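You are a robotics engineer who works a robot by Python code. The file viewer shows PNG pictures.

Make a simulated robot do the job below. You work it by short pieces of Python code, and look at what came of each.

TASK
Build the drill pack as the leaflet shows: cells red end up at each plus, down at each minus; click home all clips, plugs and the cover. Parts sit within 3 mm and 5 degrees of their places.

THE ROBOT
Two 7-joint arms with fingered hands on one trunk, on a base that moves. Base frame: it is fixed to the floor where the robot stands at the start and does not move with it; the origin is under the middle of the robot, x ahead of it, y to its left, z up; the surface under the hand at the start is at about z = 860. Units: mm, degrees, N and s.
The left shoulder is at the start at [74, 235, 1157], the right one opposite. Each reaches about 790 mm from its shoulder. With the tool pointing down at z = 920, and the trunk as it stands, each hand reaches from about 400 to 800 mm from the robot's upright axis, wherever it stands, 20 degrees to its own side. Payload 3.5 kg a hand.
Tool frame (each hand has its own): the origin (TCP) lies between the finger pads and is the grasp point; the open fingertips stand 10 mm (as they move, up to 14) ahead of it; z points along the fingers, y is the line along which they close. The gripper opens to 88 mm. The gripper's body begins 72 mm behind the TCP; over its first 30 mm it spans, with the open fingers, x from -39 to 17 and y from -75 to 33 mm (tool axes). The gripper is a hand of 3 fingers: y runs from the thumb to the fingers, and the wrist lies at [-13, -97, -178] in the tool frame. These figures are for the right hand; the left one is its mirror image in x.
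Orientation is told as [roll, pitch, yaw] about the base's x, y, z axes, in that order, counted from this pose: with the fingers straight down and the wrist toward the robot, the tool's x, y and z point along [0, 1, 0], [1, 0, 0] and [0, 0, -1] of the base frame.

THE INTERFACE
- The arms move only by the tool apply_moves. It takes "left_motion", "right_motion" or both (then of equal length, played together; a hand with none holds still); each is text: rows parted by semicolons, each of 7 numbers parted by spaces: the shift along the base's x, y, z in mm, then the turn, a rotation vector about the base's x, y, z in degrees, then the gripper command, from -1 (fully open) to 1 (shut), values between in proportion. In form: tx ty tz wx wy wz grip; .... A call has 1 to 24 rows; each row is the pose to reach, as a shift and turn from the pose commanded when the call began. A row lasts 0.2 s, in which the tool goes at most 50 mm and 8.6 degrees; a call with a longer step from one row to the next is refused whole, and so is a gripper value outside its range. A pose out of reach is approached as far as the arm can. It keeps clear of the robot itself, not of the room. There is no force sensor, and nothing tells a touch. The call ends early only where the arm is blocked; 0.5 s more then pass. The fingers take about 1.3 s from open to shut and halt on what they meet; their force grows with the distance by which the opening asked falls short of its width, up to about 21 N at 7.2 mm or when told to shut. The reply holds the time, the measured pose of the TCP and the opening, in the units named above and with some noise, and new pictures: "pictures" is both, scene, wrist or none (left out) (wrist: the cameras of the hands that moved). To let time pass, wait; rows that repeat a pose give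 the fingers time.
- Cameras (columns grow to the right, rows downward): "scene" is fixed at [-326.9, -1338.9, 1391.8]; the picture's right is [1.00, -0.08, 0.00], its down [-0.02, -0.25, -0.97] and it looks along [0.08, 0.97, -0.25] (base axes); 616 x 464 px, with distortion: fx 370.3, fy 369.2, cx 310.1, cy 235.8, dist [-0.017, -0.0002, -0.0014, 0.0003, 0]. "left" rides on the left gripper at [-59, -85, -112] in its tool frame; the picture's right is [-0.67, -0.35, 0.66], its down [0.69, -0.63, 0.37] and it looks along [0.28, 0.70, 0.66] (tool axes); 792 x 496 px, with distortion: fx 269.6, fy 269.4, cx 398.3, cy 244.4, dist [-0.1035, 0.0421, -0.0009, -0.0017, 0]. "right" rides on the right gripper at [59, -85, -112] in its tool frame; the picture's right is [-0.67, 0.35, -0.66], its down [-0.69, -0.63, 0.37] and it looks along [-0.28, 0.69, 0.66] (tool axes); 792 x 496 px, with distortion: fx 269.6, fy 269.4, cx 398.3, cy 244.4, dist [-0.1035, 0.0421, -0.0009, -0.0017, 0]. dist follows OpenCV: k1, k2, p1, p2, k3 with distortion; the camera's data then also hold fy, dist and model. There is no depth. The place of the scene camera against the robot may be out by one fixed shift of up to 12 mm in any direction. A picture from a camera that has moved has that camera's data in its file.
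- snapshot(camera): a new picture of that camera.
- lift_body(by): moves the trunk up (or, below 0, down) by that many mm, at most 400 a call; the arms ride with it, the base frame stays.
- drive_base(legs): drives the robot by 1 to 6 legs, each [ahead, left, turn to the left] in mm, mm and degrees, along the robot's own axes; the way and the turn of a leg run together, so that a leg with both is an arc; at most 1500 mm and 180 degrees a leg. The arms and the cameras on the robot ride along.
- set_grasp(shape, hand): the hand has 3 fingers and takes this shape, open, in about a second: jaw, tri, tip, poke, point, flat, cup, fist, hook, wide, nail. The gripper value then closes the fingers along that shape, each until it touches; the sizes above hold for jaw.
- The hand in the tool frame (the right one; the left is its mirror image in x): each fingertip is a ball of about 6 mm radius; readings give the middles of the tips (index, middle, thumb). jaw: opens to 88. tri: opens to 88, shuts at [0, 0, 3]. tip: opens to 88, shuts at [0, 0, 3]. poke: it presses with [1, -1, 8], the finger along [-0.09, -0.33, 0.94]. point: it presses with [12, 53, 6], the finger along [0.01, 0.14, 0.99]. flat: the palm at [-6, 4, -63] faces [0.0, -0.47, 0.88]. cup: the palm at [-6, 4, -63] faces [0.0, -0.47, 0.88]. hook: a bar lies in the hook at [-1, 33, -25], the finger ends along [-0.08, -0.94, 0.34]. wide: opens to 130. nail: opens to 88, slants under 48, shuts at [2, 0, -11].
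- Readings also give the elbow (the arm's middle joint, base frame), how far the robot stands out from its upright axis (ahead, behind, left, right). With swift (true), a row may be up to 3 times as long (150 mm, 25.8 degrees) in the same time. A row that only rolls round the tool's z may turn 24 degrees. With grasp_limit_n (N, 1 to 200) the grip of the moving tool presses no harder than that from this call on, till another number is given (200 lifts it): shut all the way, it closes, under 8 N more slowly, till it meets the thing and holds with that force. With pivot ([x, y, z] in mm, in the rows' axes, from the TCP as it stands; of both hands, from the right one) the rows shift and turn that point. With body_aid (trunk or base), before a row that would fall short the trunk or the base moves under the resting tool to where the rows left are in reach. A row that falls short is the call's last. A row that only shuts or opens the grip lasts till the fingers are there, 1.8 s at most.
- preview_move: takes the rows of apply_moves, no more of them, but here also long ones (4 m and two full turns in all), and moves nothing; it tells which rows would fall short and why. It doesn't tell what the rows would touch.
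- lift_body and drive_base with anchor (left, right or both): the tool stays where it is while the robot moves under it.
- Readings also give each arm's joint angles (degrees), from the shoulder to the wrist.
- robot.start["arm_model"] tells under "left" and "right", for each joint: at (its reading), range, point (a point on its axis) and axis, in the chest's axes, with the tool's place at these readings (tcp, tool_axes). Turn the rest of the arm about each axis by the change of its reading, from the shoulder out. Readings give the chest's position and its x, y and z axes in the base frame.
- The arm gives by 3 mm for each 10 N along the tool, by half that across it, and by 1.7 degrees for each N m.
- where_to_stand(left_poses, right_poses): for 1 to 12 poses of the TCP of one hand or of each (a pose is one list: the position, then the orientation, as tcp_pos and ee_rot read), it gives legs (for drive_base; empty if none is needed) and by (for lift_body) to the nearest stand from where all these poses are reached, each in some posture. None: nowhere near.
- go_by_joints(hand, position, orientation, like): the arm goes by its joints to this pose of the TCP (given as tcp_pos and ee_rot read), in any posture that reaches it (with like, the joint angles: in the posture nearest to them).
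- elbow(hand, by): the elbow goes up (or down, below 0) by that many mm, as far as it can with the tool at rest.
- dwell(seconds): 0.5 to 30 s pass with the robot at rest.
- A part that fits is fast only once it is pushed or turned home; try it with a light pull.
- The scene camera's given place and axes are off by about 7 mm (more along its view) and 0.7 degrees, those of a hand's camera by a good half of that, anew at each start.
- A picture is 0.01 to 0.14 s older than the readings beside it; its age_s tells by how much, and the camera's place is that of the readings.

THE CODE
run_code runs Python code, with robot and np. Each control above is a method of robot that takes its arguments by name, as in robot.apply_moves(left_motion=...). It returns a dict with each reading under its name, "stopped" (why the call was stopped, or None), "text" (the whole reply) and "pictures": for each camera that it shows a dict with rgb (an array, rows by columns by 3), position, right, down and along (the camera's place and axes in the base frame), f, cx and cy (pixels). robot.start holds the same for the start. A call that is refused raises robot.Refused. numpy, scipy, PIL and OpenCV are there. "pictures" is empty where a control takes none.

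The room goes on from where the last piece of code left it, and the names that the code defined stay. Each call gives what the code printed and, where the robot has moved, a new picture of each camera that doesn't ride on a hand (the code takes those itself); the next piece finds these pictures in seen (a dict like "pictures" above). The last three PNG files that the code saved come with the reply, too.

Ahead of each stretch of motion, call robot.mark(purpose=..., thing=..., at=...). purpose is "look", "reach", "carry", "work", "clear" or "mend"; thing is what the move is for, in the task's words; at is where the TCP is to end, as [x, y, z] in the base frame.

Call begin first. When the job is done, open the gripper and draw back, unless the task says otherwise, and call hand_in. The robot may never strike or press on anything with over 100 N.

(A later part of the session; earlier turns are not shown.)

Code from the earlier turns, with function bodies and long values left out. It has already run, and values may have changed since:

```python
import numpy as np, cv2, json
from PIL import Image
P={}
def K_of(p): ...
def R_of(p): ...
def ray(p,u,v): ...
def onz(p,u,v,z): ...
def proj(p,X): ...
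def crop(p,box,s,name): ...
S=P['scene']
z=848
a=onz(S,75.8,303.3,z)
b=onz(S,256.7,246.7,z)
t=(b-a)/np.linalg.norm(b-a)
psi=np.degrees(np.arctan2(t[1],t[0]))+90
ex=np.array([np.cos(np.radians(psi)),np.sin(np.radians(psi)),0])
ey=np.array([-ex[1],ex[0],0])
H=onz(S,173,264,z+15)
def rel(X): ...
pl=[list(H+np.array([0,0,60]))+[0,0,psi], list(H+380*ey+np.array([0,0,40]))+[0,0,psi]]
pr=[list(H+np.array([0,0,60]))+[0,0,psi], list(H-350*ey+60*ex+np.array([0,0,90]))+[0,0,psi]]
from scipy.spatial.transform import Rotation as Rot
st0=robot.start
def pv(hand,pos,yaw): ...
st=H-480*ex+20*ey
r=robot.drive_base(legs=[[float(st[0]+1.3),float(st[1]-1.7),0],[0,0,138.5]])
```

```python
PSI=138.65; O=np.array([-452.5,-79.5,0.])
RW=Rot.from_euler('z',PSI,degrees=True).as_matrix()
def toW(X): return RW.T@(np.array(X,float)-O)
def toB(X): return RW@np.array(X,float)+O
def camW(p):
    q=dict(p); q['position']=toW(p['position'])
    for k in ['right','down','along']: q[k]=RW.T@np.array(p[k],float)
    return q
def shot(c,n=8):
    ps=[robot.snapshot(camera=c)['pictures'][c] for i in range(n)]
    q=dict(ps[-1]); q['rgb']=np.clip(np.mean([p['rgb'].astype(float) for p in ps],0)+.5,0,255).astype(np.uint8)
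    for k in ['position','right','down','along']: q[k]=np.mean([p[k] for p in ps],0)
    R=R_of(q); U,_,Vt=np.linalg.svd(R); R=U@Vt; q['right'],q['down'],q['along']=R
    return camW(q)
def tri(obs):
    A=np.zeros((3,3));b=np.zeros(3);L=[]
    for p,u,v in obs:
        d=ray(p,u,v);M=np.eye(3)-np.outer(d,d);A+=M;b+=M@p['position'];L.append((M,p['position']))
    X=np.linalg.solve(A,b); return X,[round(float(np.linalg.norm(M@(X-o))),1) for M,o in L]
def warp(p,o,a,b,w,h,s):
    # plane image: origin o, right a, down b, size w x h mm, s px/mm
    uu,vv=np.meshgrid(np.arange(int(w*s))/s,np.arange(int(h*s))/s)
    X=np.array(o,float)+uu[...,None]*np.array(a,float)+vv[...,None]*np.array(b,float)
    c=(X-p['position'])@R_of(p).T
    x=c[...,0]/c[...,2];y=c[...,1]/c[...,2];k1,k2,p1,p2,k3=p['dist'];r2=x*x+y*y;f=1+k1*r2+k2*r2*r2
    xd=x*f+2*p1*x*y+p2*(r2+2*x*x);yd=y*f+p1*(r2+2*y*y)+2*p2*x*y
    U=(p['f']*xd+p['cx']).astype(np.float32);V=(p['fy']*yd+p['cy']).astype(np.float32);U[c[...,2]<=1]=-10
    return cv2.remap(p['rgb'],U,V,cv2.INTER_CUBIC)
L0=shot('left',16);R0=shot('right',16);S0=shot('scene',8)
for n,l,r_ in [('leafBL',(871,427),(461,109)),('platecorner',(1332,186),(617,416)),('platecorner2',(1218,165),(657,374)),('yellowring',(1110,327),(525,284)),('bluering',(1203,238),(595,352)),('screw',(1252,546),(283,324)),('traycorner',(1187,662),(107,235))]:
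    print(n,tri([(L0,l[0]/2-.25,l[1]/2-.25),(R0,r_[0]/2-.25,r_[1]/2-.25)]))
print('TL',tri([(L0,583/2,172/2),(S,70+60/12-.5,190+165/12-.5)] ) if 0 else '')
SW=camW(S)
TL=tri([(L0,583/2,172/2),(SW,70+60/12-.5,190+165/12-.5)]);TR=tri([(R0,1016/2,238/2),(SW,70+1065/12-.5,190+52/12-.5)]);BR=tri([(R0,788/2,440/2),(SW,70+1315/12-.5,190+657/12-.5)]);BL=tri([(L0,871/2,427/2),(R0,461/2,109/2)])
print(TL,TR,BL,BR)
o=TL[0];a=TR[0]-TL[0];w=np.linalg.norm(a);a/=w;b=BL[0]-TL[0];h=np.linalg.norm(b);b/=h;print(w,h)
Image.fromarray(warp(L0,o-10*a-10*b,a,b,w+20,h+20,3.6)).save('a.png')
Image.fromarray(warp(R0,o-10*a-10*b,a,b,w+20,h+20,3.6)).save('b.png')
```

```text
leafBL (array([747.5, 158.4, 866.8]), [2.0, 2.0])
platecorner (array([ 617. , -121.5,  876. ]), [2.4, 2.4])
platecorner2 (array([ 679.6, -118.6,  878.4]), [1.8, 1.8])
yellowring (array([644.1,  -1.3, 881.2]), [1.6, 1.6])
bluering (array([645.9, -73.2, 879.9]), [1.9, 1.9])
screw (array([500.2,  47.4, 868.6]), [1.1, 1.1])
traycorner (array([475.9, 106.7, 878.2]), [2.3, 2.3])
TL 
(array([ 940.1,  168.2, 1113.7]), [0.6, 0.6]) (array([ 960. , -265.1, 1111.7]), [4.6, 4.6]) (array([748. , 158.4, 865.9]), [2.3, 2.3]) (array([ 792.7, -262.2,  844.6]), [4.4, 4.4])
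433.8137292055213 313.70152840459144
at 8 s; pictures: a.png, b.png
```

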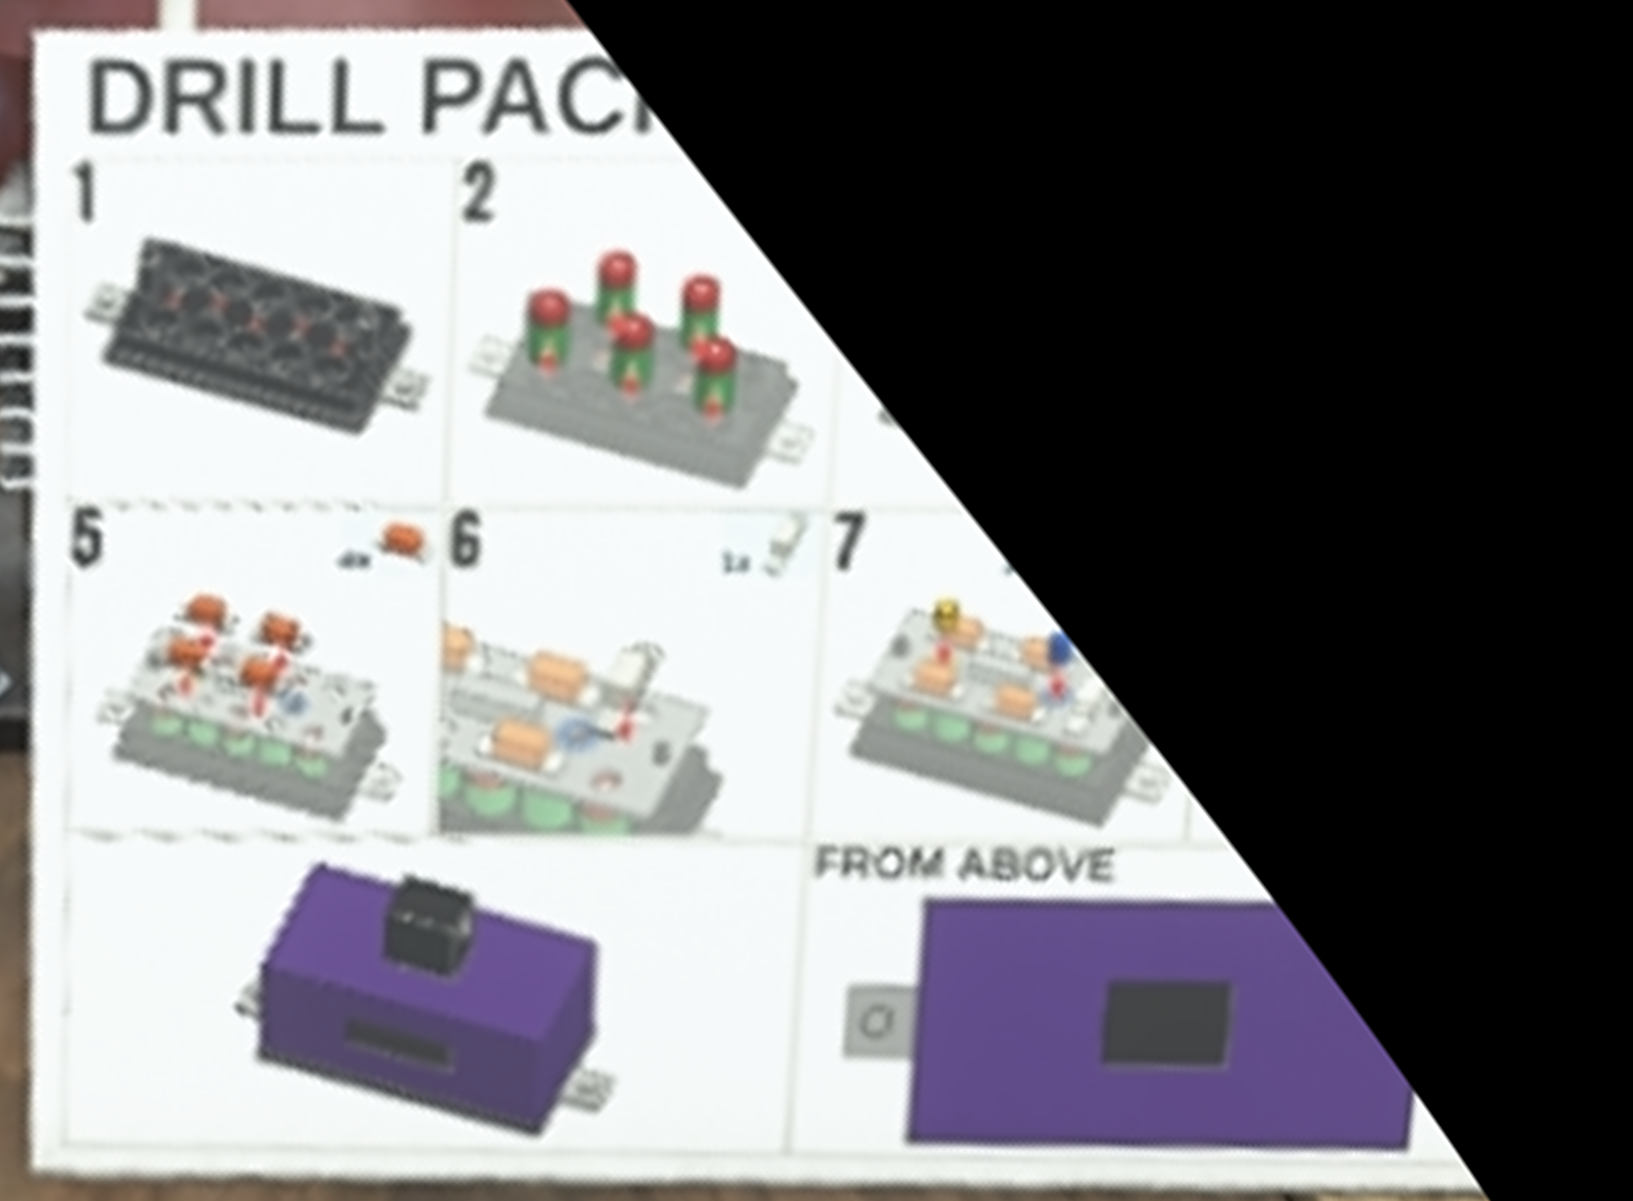

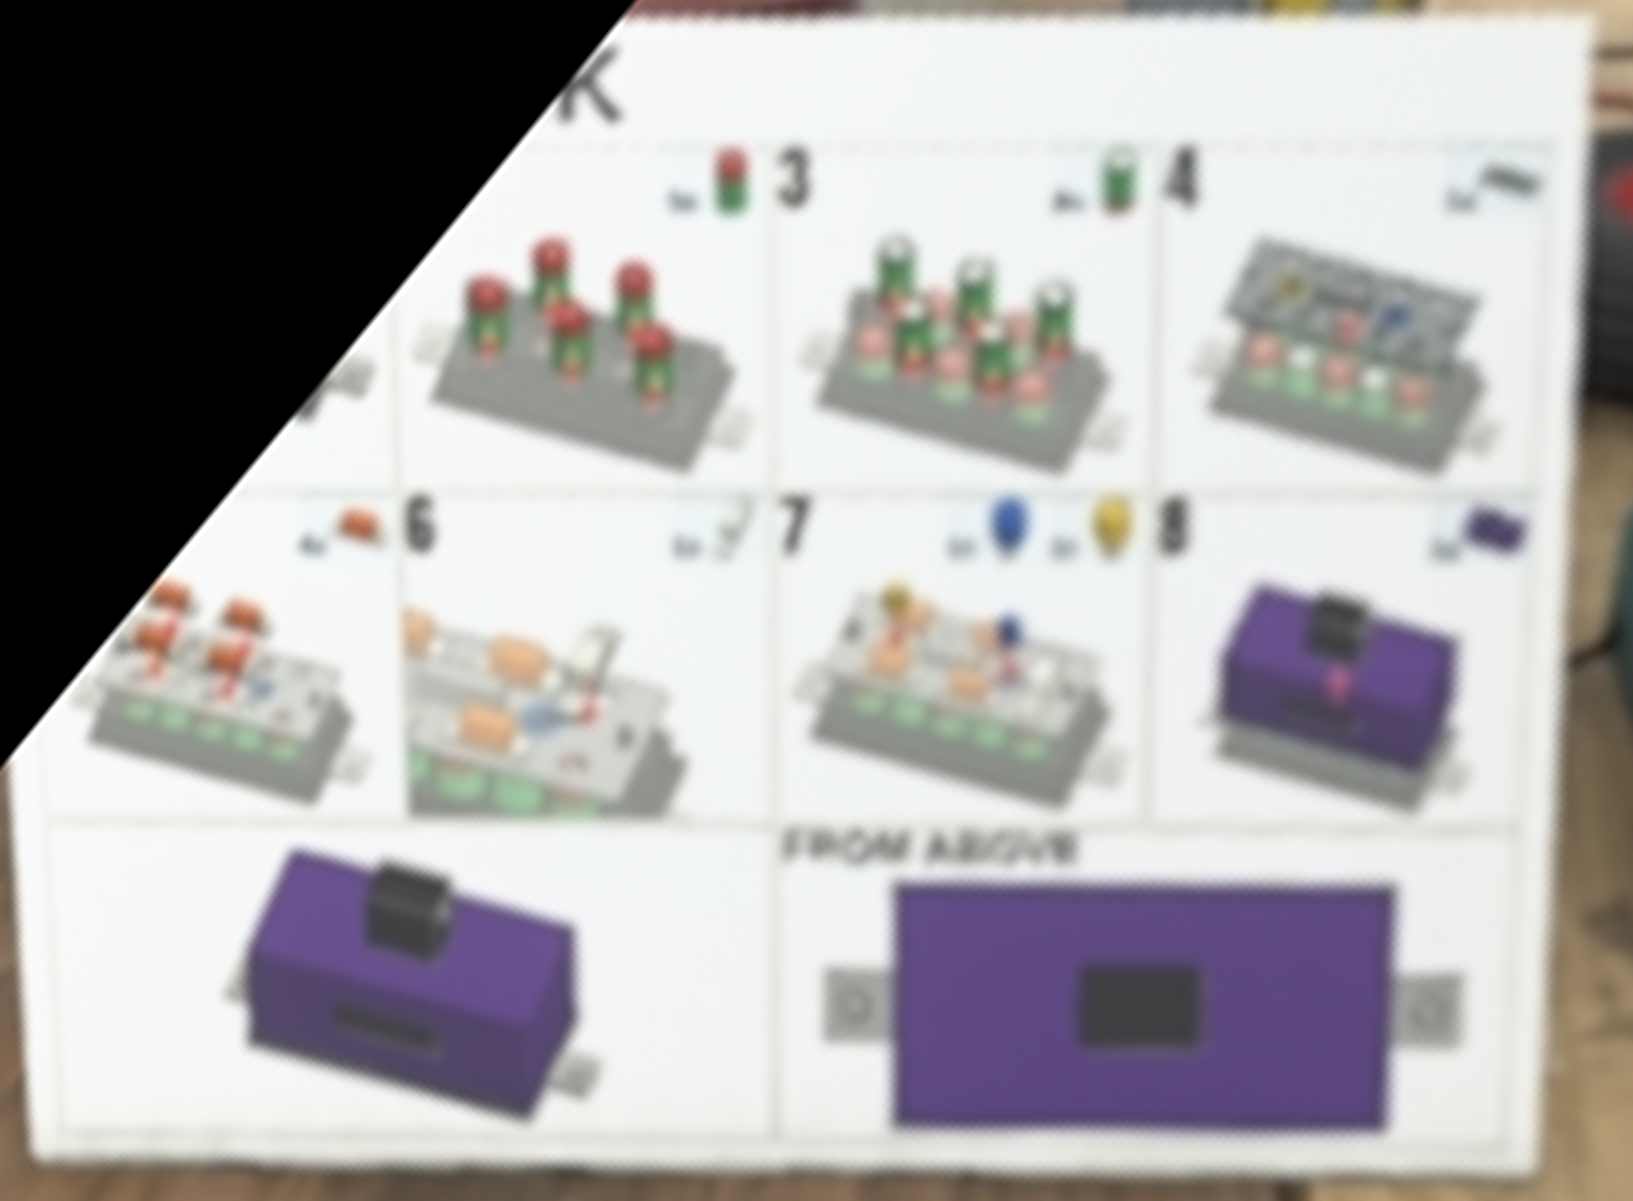

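```python
def top(p,z,x0,x1,y0,y1,s,name=None,grid=20,pts=()):
    im=warp(p,[x1,y1,z],[0,-1,0],[-1,0,0],y1-y0,x1-x0,s).copy()
    if grid:
        for x in np.arange(np.ceil(x0/grid)*grid,x1,grid):
            v=int(round((x1-x)*s)); cv2.line(im,(0,v),(10,v),(255,255,0),1); cv2.putText(im,'%d'%x,(12,v+4),0,.4,(255,255,0),1)
        for y in np.arange(np.ceil(y0/grid)*grid,y1,grid):
            u=int(round((y1-y)*s)); cv2.line(im,(u,0),(u,10),(255,255,0),1); cv2.putText(im,'%d'%y,(u-12,22),0,.4,(255,255,0),1)
        for x in np.arange(np.ceil(x0/grid)*grid,x1,grid):
            for y in np.arange(np.ceil(y0/grid)*grid,y1,grid):
                cv2.circle(im,(int(round((y1-y)*s)),int(round((x1-x)*s))),1,(0,255,255),-1)
    for q in pts:
        c=(int(round((y1-q[1])*s)),int(round((x1-q[0])*s)))
        cv2.drawMarker(im,c,(255,0,255),cv2.MARKER_CROSS,9,1)
        if len(q)>2 and q[2]: cv2.circle(im,c,int(round(q[2]*s)),(255,0,255),1,cv2.LINE_AA)
    if name: Image.fromarray(im).save(name)
    return im
print(L0['position'],R0['position'])
top(L0,870,420,740,-180,420,2.6,'a.png');top(R0,885,420,720,-200,200,3.5,'b.png');crop(L0,(380,200,620,496),4.5,'c.png')
```

```text
[ 423.9  106.2 1185. ] [ 339.3 -137.1 1230.6]
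at 8 s; pictures: a.png, b.png, c.png
```

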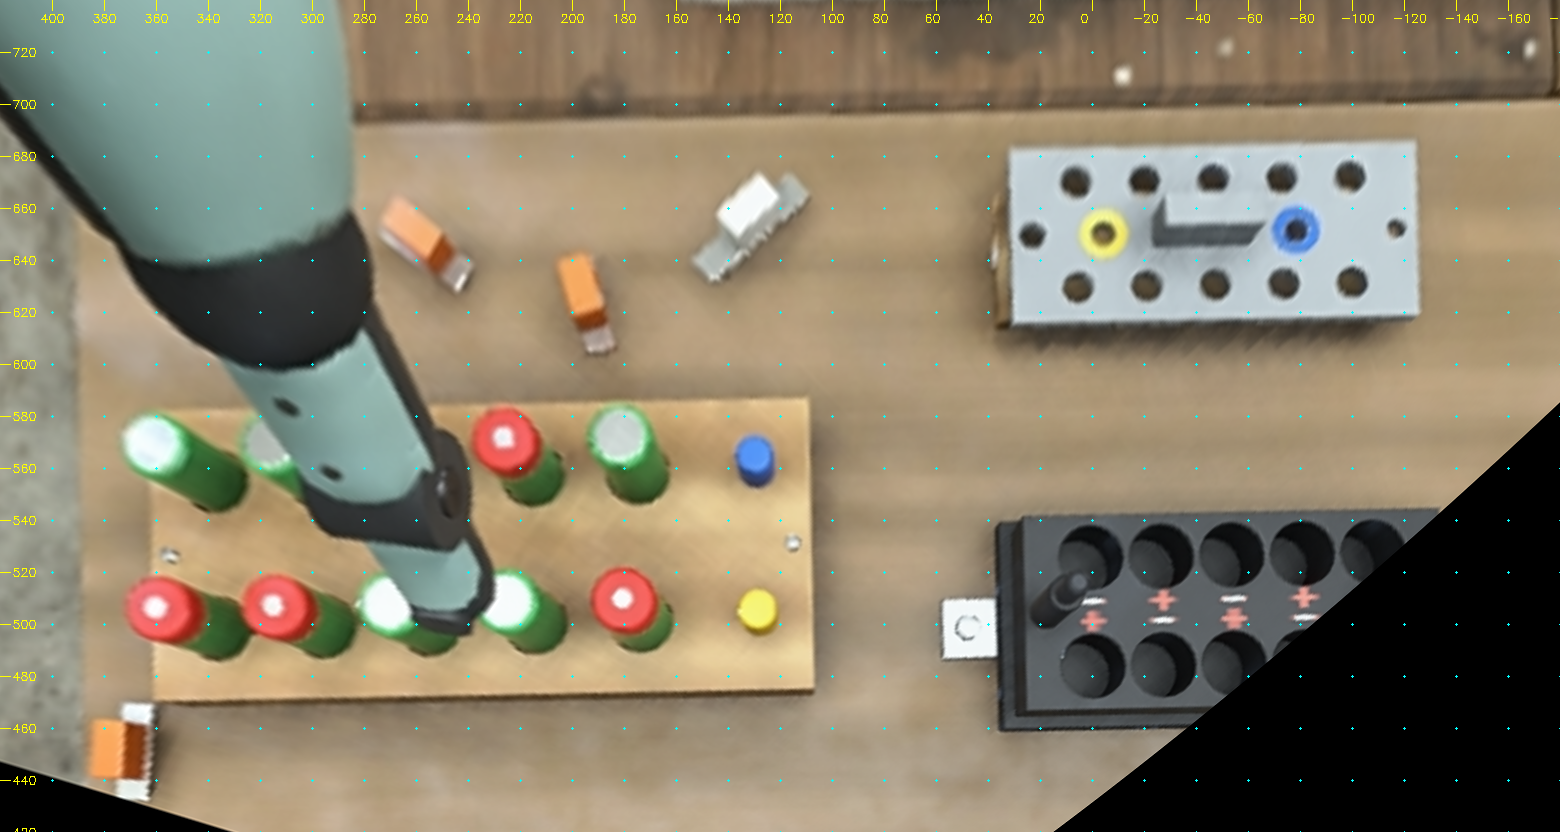

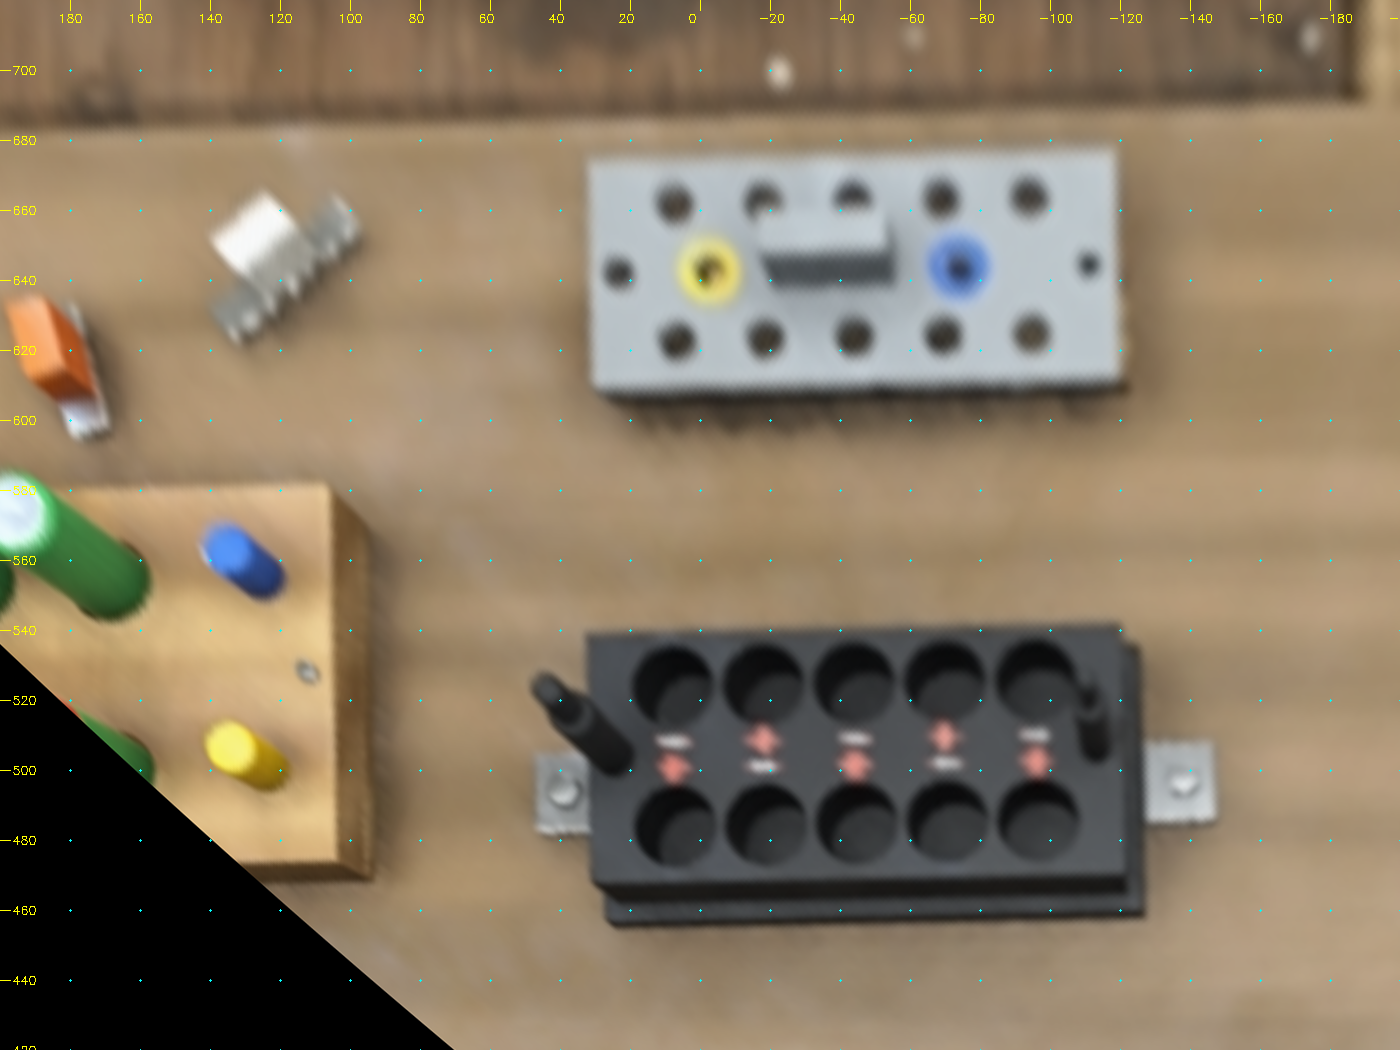

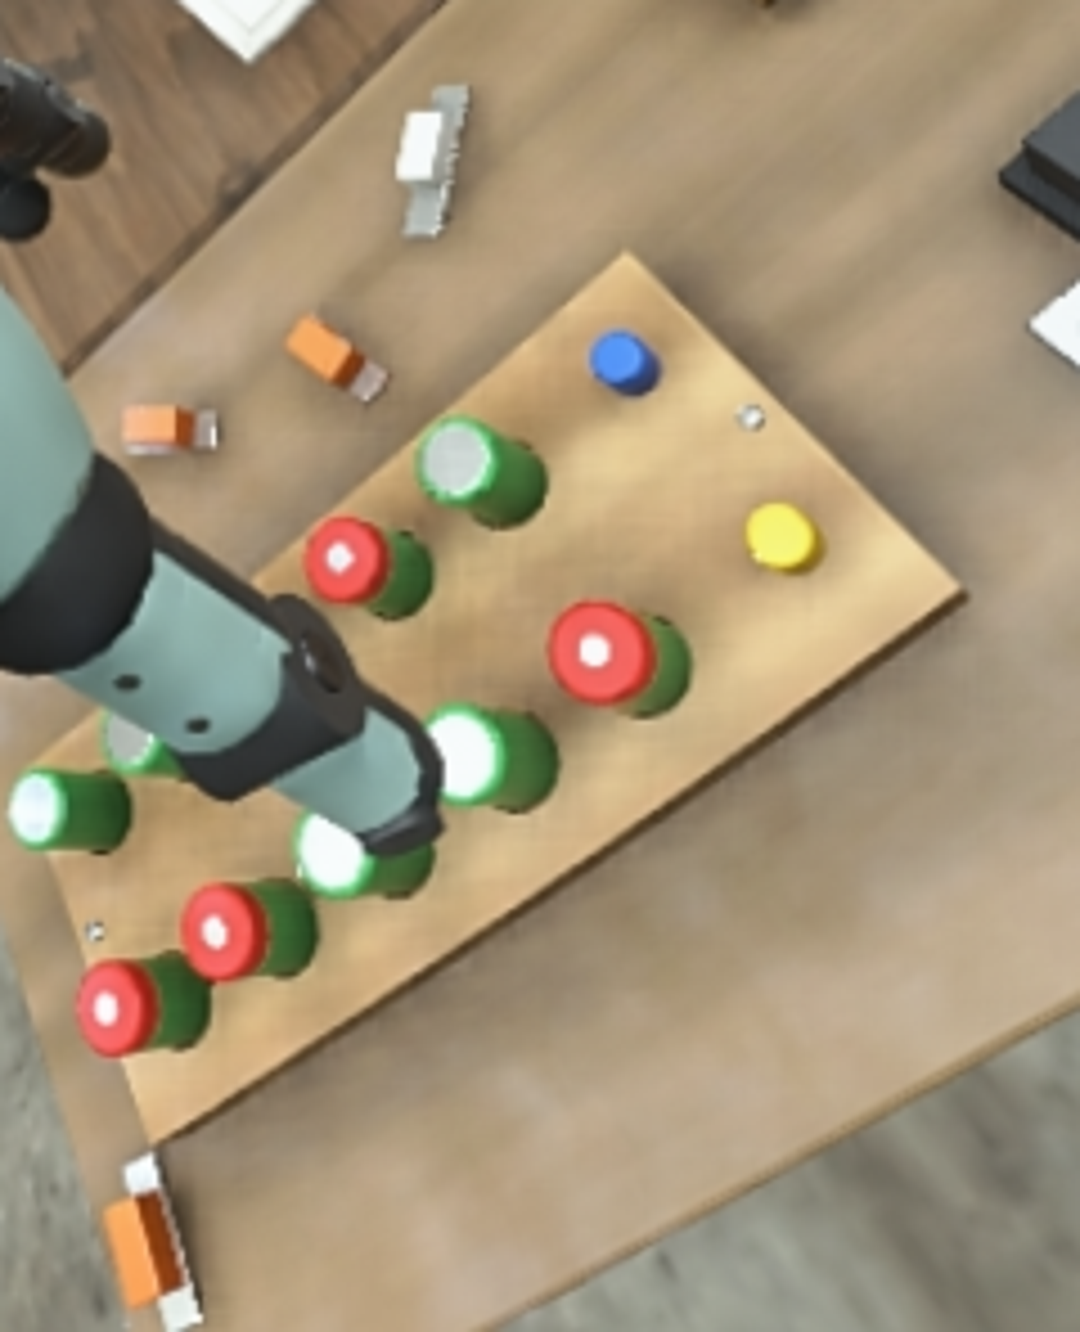

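```python
R0T=np.array([[0,1,0],[1,0,0],[0,0,-1.]]).T
def toolpose(r,h):
    pos=toW(r[h+'_tcp_pos']); R=RW.T@Rot.from_euler('xyz',r[h+'_ee_rot'],degrees=True).as_matrix()@R0T
    return pos,R
rs=robot.snapshot(camera='left'); print(rs.keys())
for h,p in [('left',L0),('right',R0)]:
    pos,R=toolpose(r,h); print(h,pos,R.T@(p['position']-pos),(R.T@R_of(p).T).T.round(4).tolist())
def overlay(p,box,s,name,circ=(),pts=(),lines=(),gamma=1):
    im=Image.fromarray(p['rgb']).crop(box); im=np.array(im.resize((int(im.width*s),int(im.height*s)),Image.BICUBIC))
    if gamma!=1: im=(255*(im/255.)**gamma).astype(np.uint8)
    im=np.ascontiguousarray(im)
    def T(X): return (proj(p,X)+.5-np.array(box[:2]))*s-.5
    for c,rad,n in circ:
        c=np.array(c,float)
        n=(c-p['position']) if n is None else np.array(n,float); n=n/np.linalg.norm(n)
        a=np.cross(n,[.3,.5,.1]);a/=np.linalg.norm(a);b=np.cross(n,a)
        th=np.linspace(0,2*np.pi,48,endpoint=False)
        for q in T(c+rad*(np.outer(np.cos(th),a)+np.outer(np.sin(th),b))): cv2.circle(im,(int(round(q[0])),int(round(q[1]))),1,(255,0,255),-1)
    for X in pts:
        q=T(X)[0]; cv2.drawMarker(im,(int(round(q[0])),int(round(q[1]))),(0,255,255),cv2.MARKER_CROSS,11,1)
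    for a,b in lines:
        a=np.array(a,float);b=np.array(b,float)
        for q in T(a+np.linspace(0,1,max(3,int(np.linalg.norm(b-a)/1.5)))[:,None]*(b-a)): cv2.circle(im,(int(round(q[0])),int(round(q[1]))),1,(0,255,255),-1)
    if name: Image.fromarray(im).save(name)
    return im
pos,R=toolpose(r,'left')
overlay(L0,(340,190,500,410),6,'a.png',circ=[(pos+R@np.array(t),6,None) for t in r['left_fingertips']],gamma=.6)
pos,R=toolpose(r,'right')
overlay(R0,(310,190,470,410),6,'b.png',circ=[(pos+R@np.array(t),6,None) for t in r['right_fingertips']],gamma=.6)
```

```text
dict_keys(['stopped', 'text', 'taken', 'pictures'])
left [ 508.2  165.6 1071.5] [ -58.7  -84.8 -113.5] [[-0.6709, -0.3506, 0.6535], [0.6856, -0.6292, 0.3663], [0.2827, 0.6937, 0.6624]]
right [ 423.8 -196.1 1117.8] [  59.1  -84.7 -112.6] [[-0.6709, 0.3473, -0.6552], [-0.6841, -0.6308, 0.3661], [-0.2862, 0.6938, 0.6609]]
at 8 s; pictures: a.png, b.png
```

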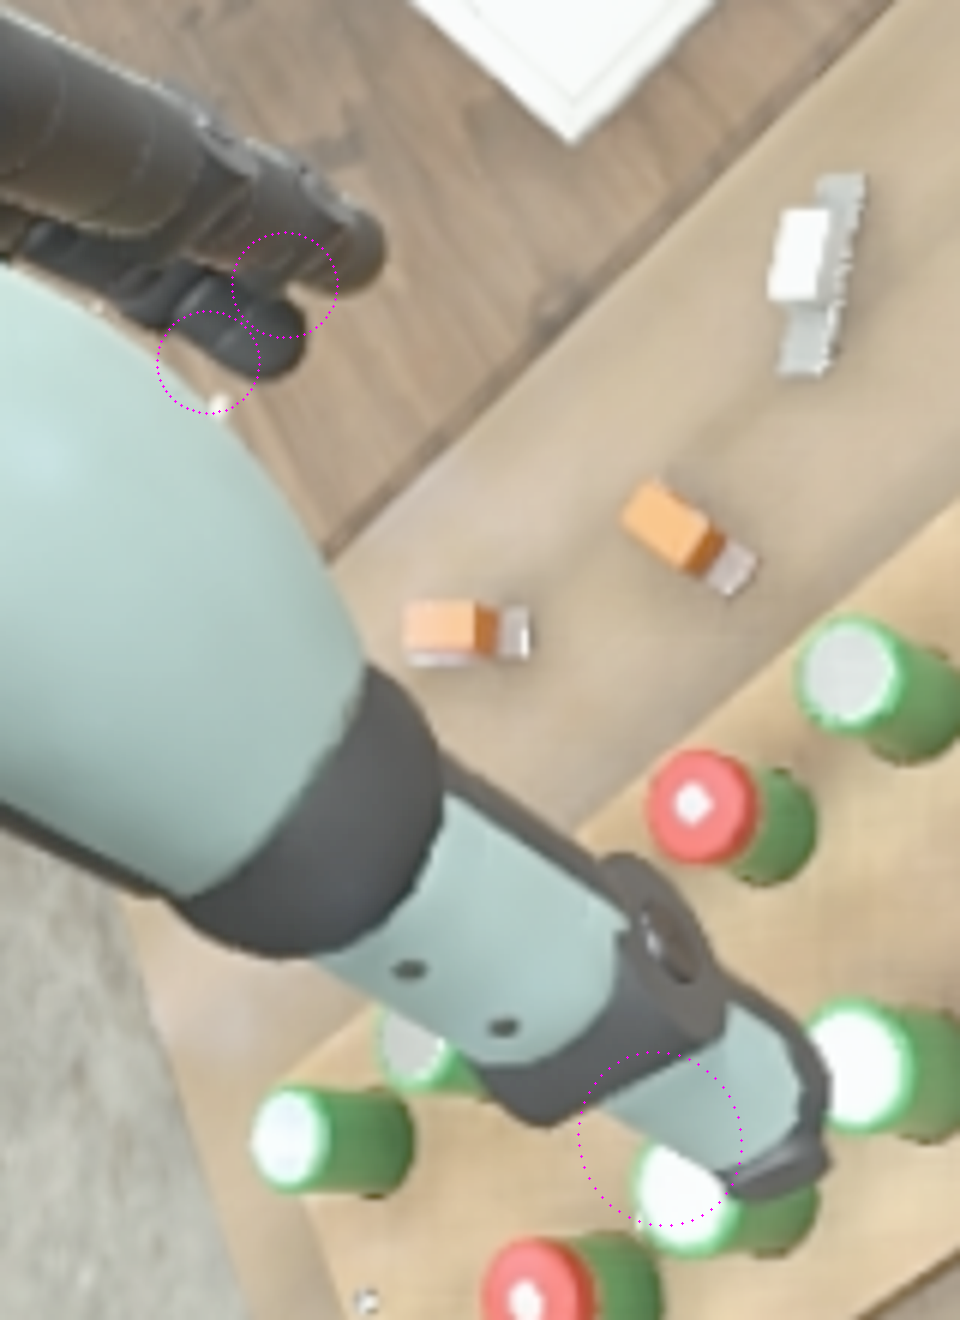

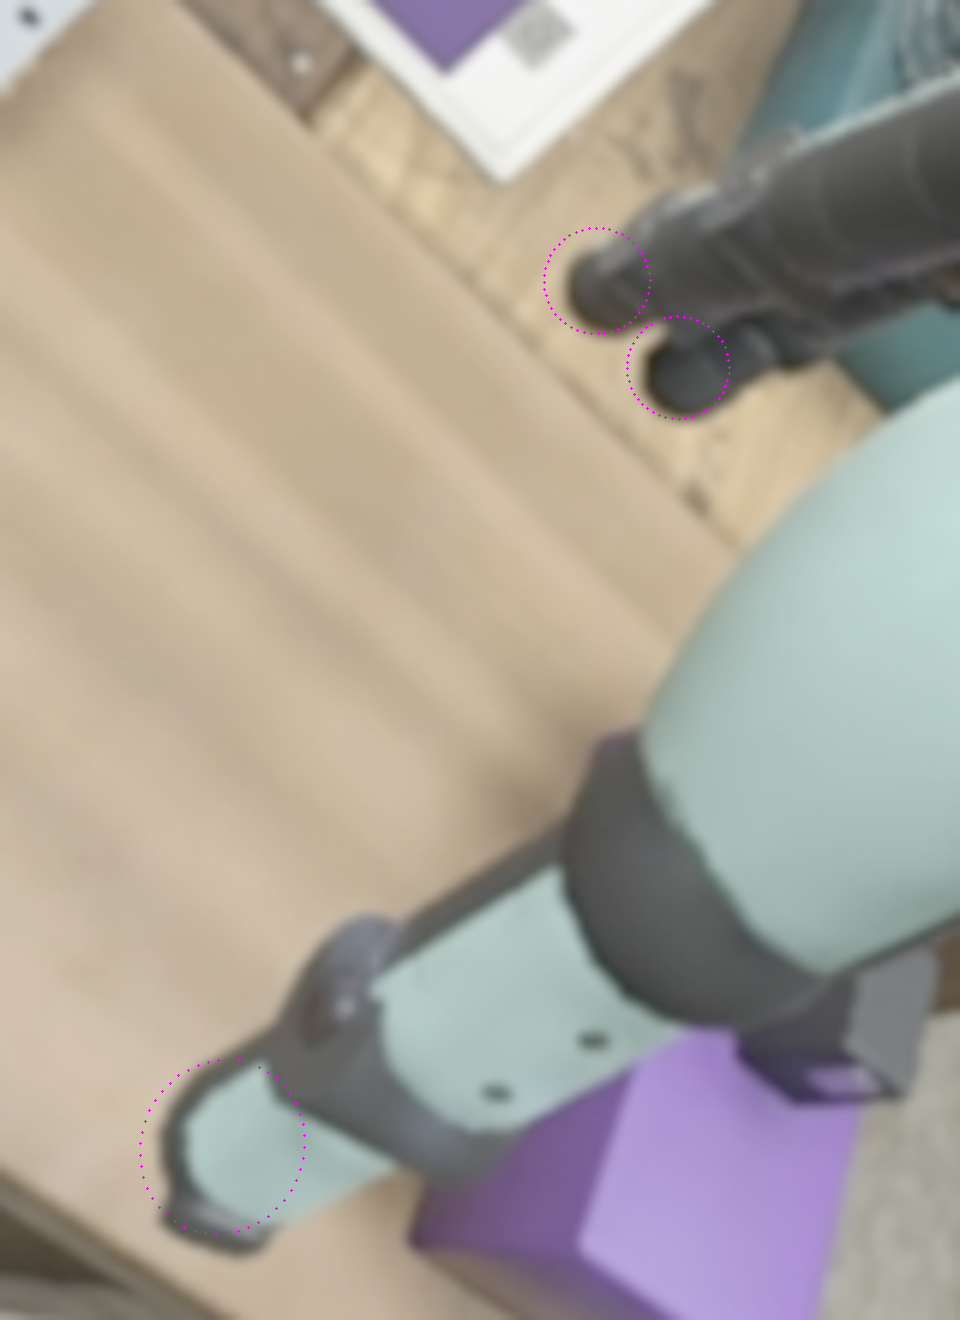

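```python
ps=[robot.snapshot(camera='left')['pictures']['left'] for i in range(6)]
for p in ps: print(p['position'],p['along'].round(4).tolist(),p['age_s'])
# cell tops
def Lc(u,v): return (380+u/4.5-.5,200+v/4.5-.5)
crop(R0,(0,0,200,140),7,'a.png')
crop(S0,(55,255,205,305),10,'b.png')
crop(L0,(570,70,792,310),5,'c.png')
```

```text
[-840.9  120.8 1185. ] [-0.7089, 0.2401, -0.6632] 0.029
[-840.9  120.8 1185. ] [-0.7089, 0.2401, -0.6632] 0.029
[-840.9  120.8 1185. ] [-0.7089, 0.2401, -0.6632] 0.029
[-840.9  120.8 1185. ] [-0.7089, 0.2401, -0.6632] 0.029
[-840.9  120.8 1185. ] [-0.7089, 0.2401, -0.6632] 0.029
[-840.9  120.8 1185. ] [-0.7089, 0.2401, -0.6632] 0.029
at 8 s; pictures: a.png, b.png, c.png
```

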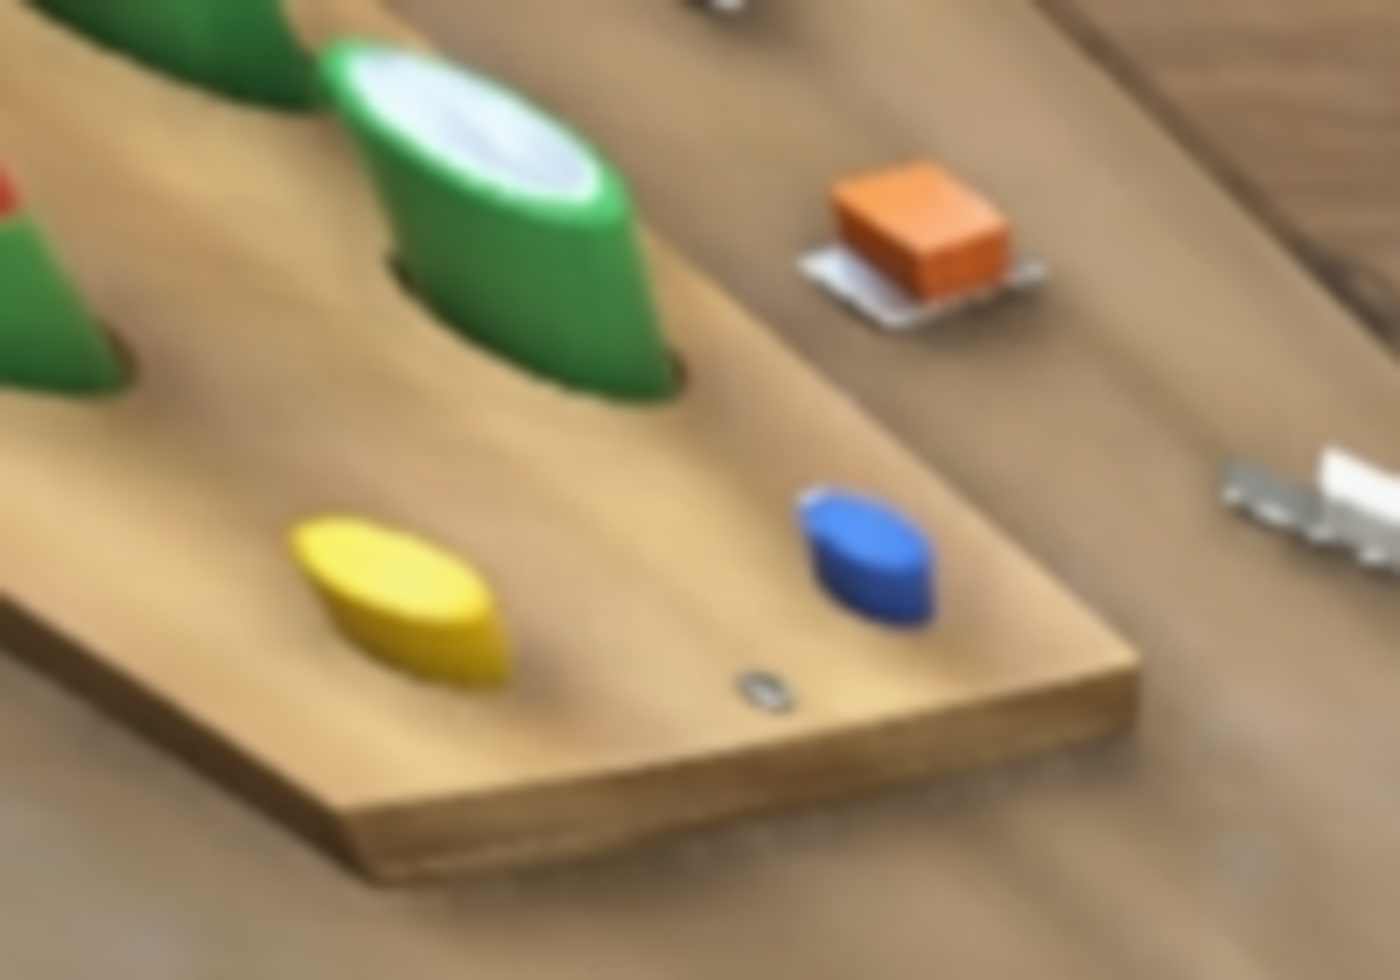

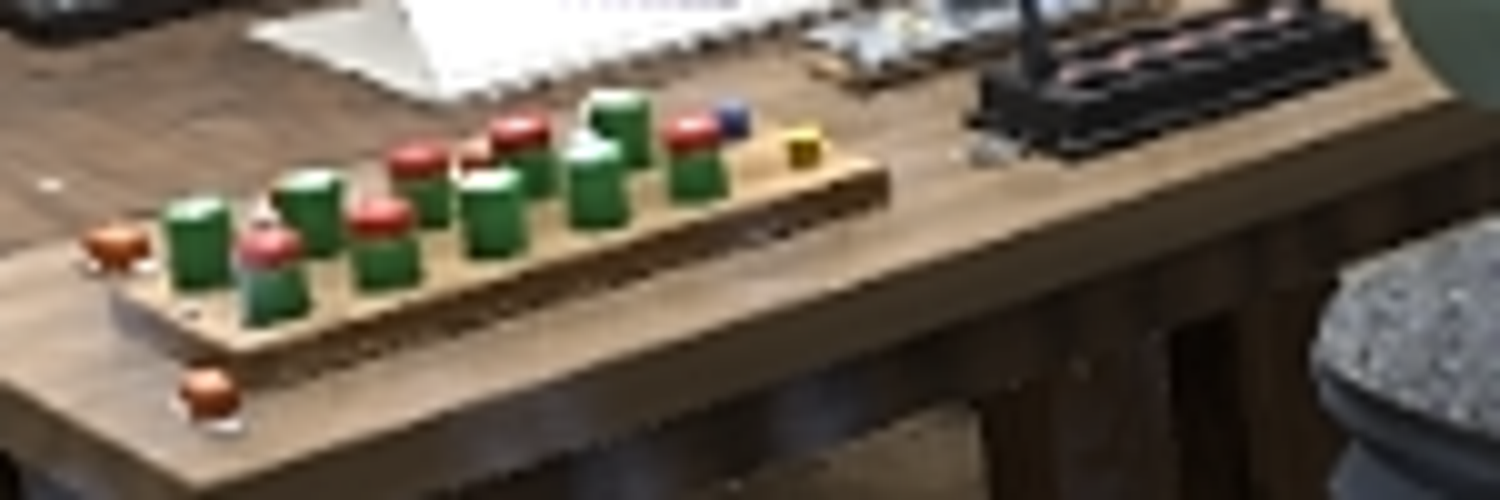

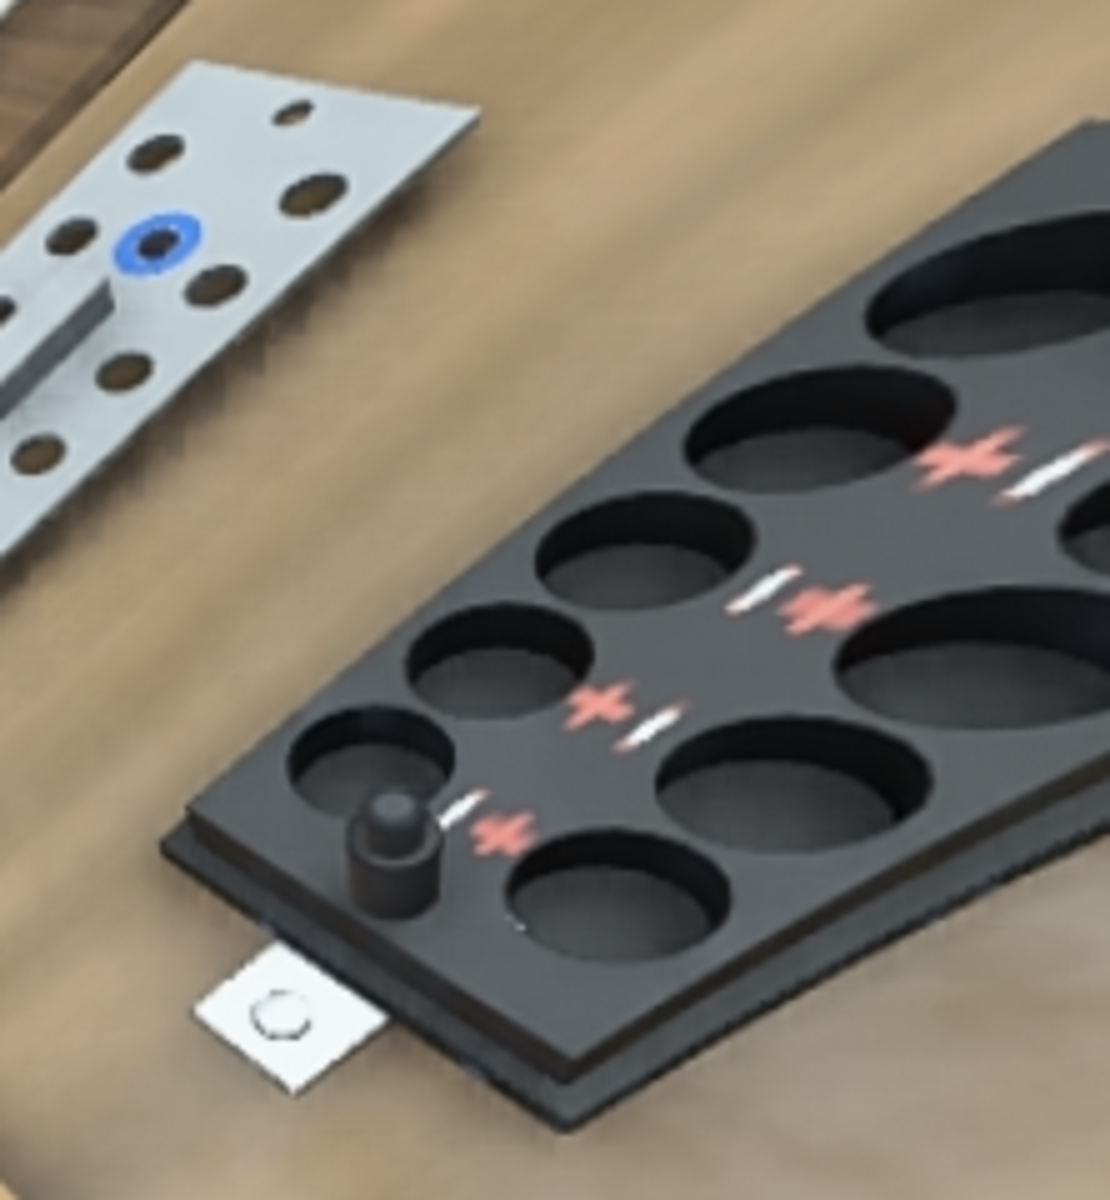

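```python
print('cell top',tri([(L0,*Lc(457,462)),(R0,475/7-.5,125/7-.5)]))
print('yellow top',tri([(L0,*Lc(780,535)),(R0,392/7-.5,568/7-.5)]))
print('tray screw',tri([(L0,*Lc(751,416)),(R0,765/7-.5,691/7-.5)]))
# nominal mounts (camera in tool frame)
MN={}
for h,sx in [('left',-1),('right',1)]:
    p=camW(robot.start['pictures'][h]) if h in robot.start['pictures'] else None
def orth(R): U,_,Vt=np.linalg.svd(R); return U@Vt
Rn=orth(np.array([[-0.6709,0.349,-0.6544],[-0.6849,-0.6300,0.3662],[-0.2845,0.6938,0.6616]]))
Mx=np.diag([-1,1,1.])
MN={'right':(np.array([59,-85,-112.6]),Rn),'left':(np.array([-59,-85,-112.6]),np.diag([-1,1,1.])@Rn@Mx)}
print(MN['left'][1].round(3).tolist())
def tool_from_cam(p,h):
    t,Rc=MN[h]; Rt=R_of(p).T@Rc; return p['position']-Rt@t,Rt
def Rw(yaw,tilt=(0,0)): return Rot.from_euler('xyz',[tilt[0],tilt[1],yaw],degrees=True)
CMD={}
for h,p,w in [('left',L0,88),('right',R0,88)]:
    pos,Rt=tool_from_cam(p,h); rr=Rot.from_matrix(Rt@R0T.T); print(h,pos,rr.as_euler('xyz',degrees=True).round(2).tolist())
    CMD[h]=dict(p=pos,R=rr,w=w)
def G(w): return float(np.clip(1-2*w/88,-1,1))
LAST={}
def play(rows,**kw):
    # rows: {hand:[(pos,Rot,width),...]} absolute in work frame
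    n=max(len(v) for v in rows.values())
    for h in rows: rows[h]=list(rows[h])+[rows[h][-1]]*(n-len(rows[h]))
    for i in range(0,n,24):
        a={}
        for h,v in rows.items():
            c=CMD[h]
            a[h+'_motion']='; '.join('%.2f %.2f %.2f %.3f %.3f %.3f %.4f'%(*(RW@(p-c['p'])),*(RW@(R*c['R'].inv()).as_rotvec(degrees=True)),G(w)) for p,R,w in v[i:i+24])
        r=robot.apply_moves(**a,**kw); LAST['r']=r
        for h,v in rows.items():
            p,R,w=v[i:i+24][-1]; CMD[h]=dict(p=np.array(p),R=R,w=w)
        if r['stopped'] or 'short' in r['text']: print('STOPPED',r['text']); break
    for h in rows: rep(r,h)
    return r
def rep(r,h):
    pos,R=toolpose(r,h); print('t',r['time_s'],h,'cmd',CMD[h]['p'],'meas',pos,Rot.from_matrix(R@R0T.T).as_euler('xyz',degrees=True),'w',r[h+'_gripper_width'],r[h+'_fingertips'])
from scipy.spatial.transform import Slerp
def seg(a,b,v=35,wv=7.5,ease=True,n=None):
    (p0,R0_,w0),(p1,R1,w1)=a,b
    d=np.linalg.norm(p1-p0); ang=np.degrees((R1*R0_.inv()).magnitude())
    if n is None: n=int(max(1,np.ceil(d/v),np.ceil(ang/wv),np.ceil(abs(w1-w0)/14) if d>.01 else 1))
    sl=Slerp([0,1],Rot.concatenate([R0_,R1]))
    return [(p0+(p1-p0)*s,sl(s),w0+(w1-w0)*s) for s in np.arange(1,n+1)/n]
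def path(h,*wps):
    # waypoint: dict(p=,yaw= or R=,w=,v=,n=)
    c=CMD[h]; cur=(c['p'],c['R'],c['w']); out=[]
    for q in wps:
        nx=(np.array(q.get('p',cur[0]),float)+np.array(q.get('d',[0,0,0]),float),q['R'] if 'R' in q else Rw(q['yaw']) if 'yaw' in q else cur[1],q.get('w',cur[2]))
        out+=seg(cur,nx,q.get('v',35),n=q.get('n')); cur=nx
    return out
def go(h,*wps,**kw): return play({h:path(h,*wps)},**kw)
def mark(purpose,thing,at): robot.mark(purpose=purpose,thing=thing,at=[round(float(x),1) for x in toB(at)])
V={}
def view(h,name,n=6):
    p=shot(h,n); p['hand']=h; p['tool']=tool_from_cam(p,h); p['r']=LAST.get('r'); V[name]=p; return p
for nm,p,h in [('L0',L0,'left'),('R0',R0,'right')]:
    p['hand']=h;p['tool']=tool_from_cam(p,h);p['r']=r;V[nm]=p
mark('reach','red-up cell',[500,325,935])
go('left',dict(p=[503,285,1010],yaw=0,w=60))
p=view('left','L1'); print(p['tool'][0]); crop(p,(0,0,792,496),2,'a.png')
```

```text
cell top (array([553.8, 171.5, 911.9]), [1.6, 1.6])
yellow top (array([500.3, 126.4, 895.6]), [1.2, 1.2])
tray screw (array([528.4, 114.4, 882.5]), [1.0, 1.0])
[[-0.671, -0.349, 0.654], [0.685, -0.63, 0.366], [0.284, 0.694, 0.662]]
left [ 508.3  165.7 1072.2] [0.05, 0.15, 0.26]
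right [ 424.1 -196.2 1117.9] [-0.15, 0.16, 0.15]
t 9.6 left cmd [ 503.  285. 1010.] meas [ 504.5  283.8 1009.9] [0.  0.1 0.3] w 62.0 [[-4.8, 38.0, 4.1], [8.7, 37.5, 3.2], [0.1, -37.1, 1.2]]
[ 504.5  284.7 1009. ]
at 10 s; pictures: scene, a.png
```

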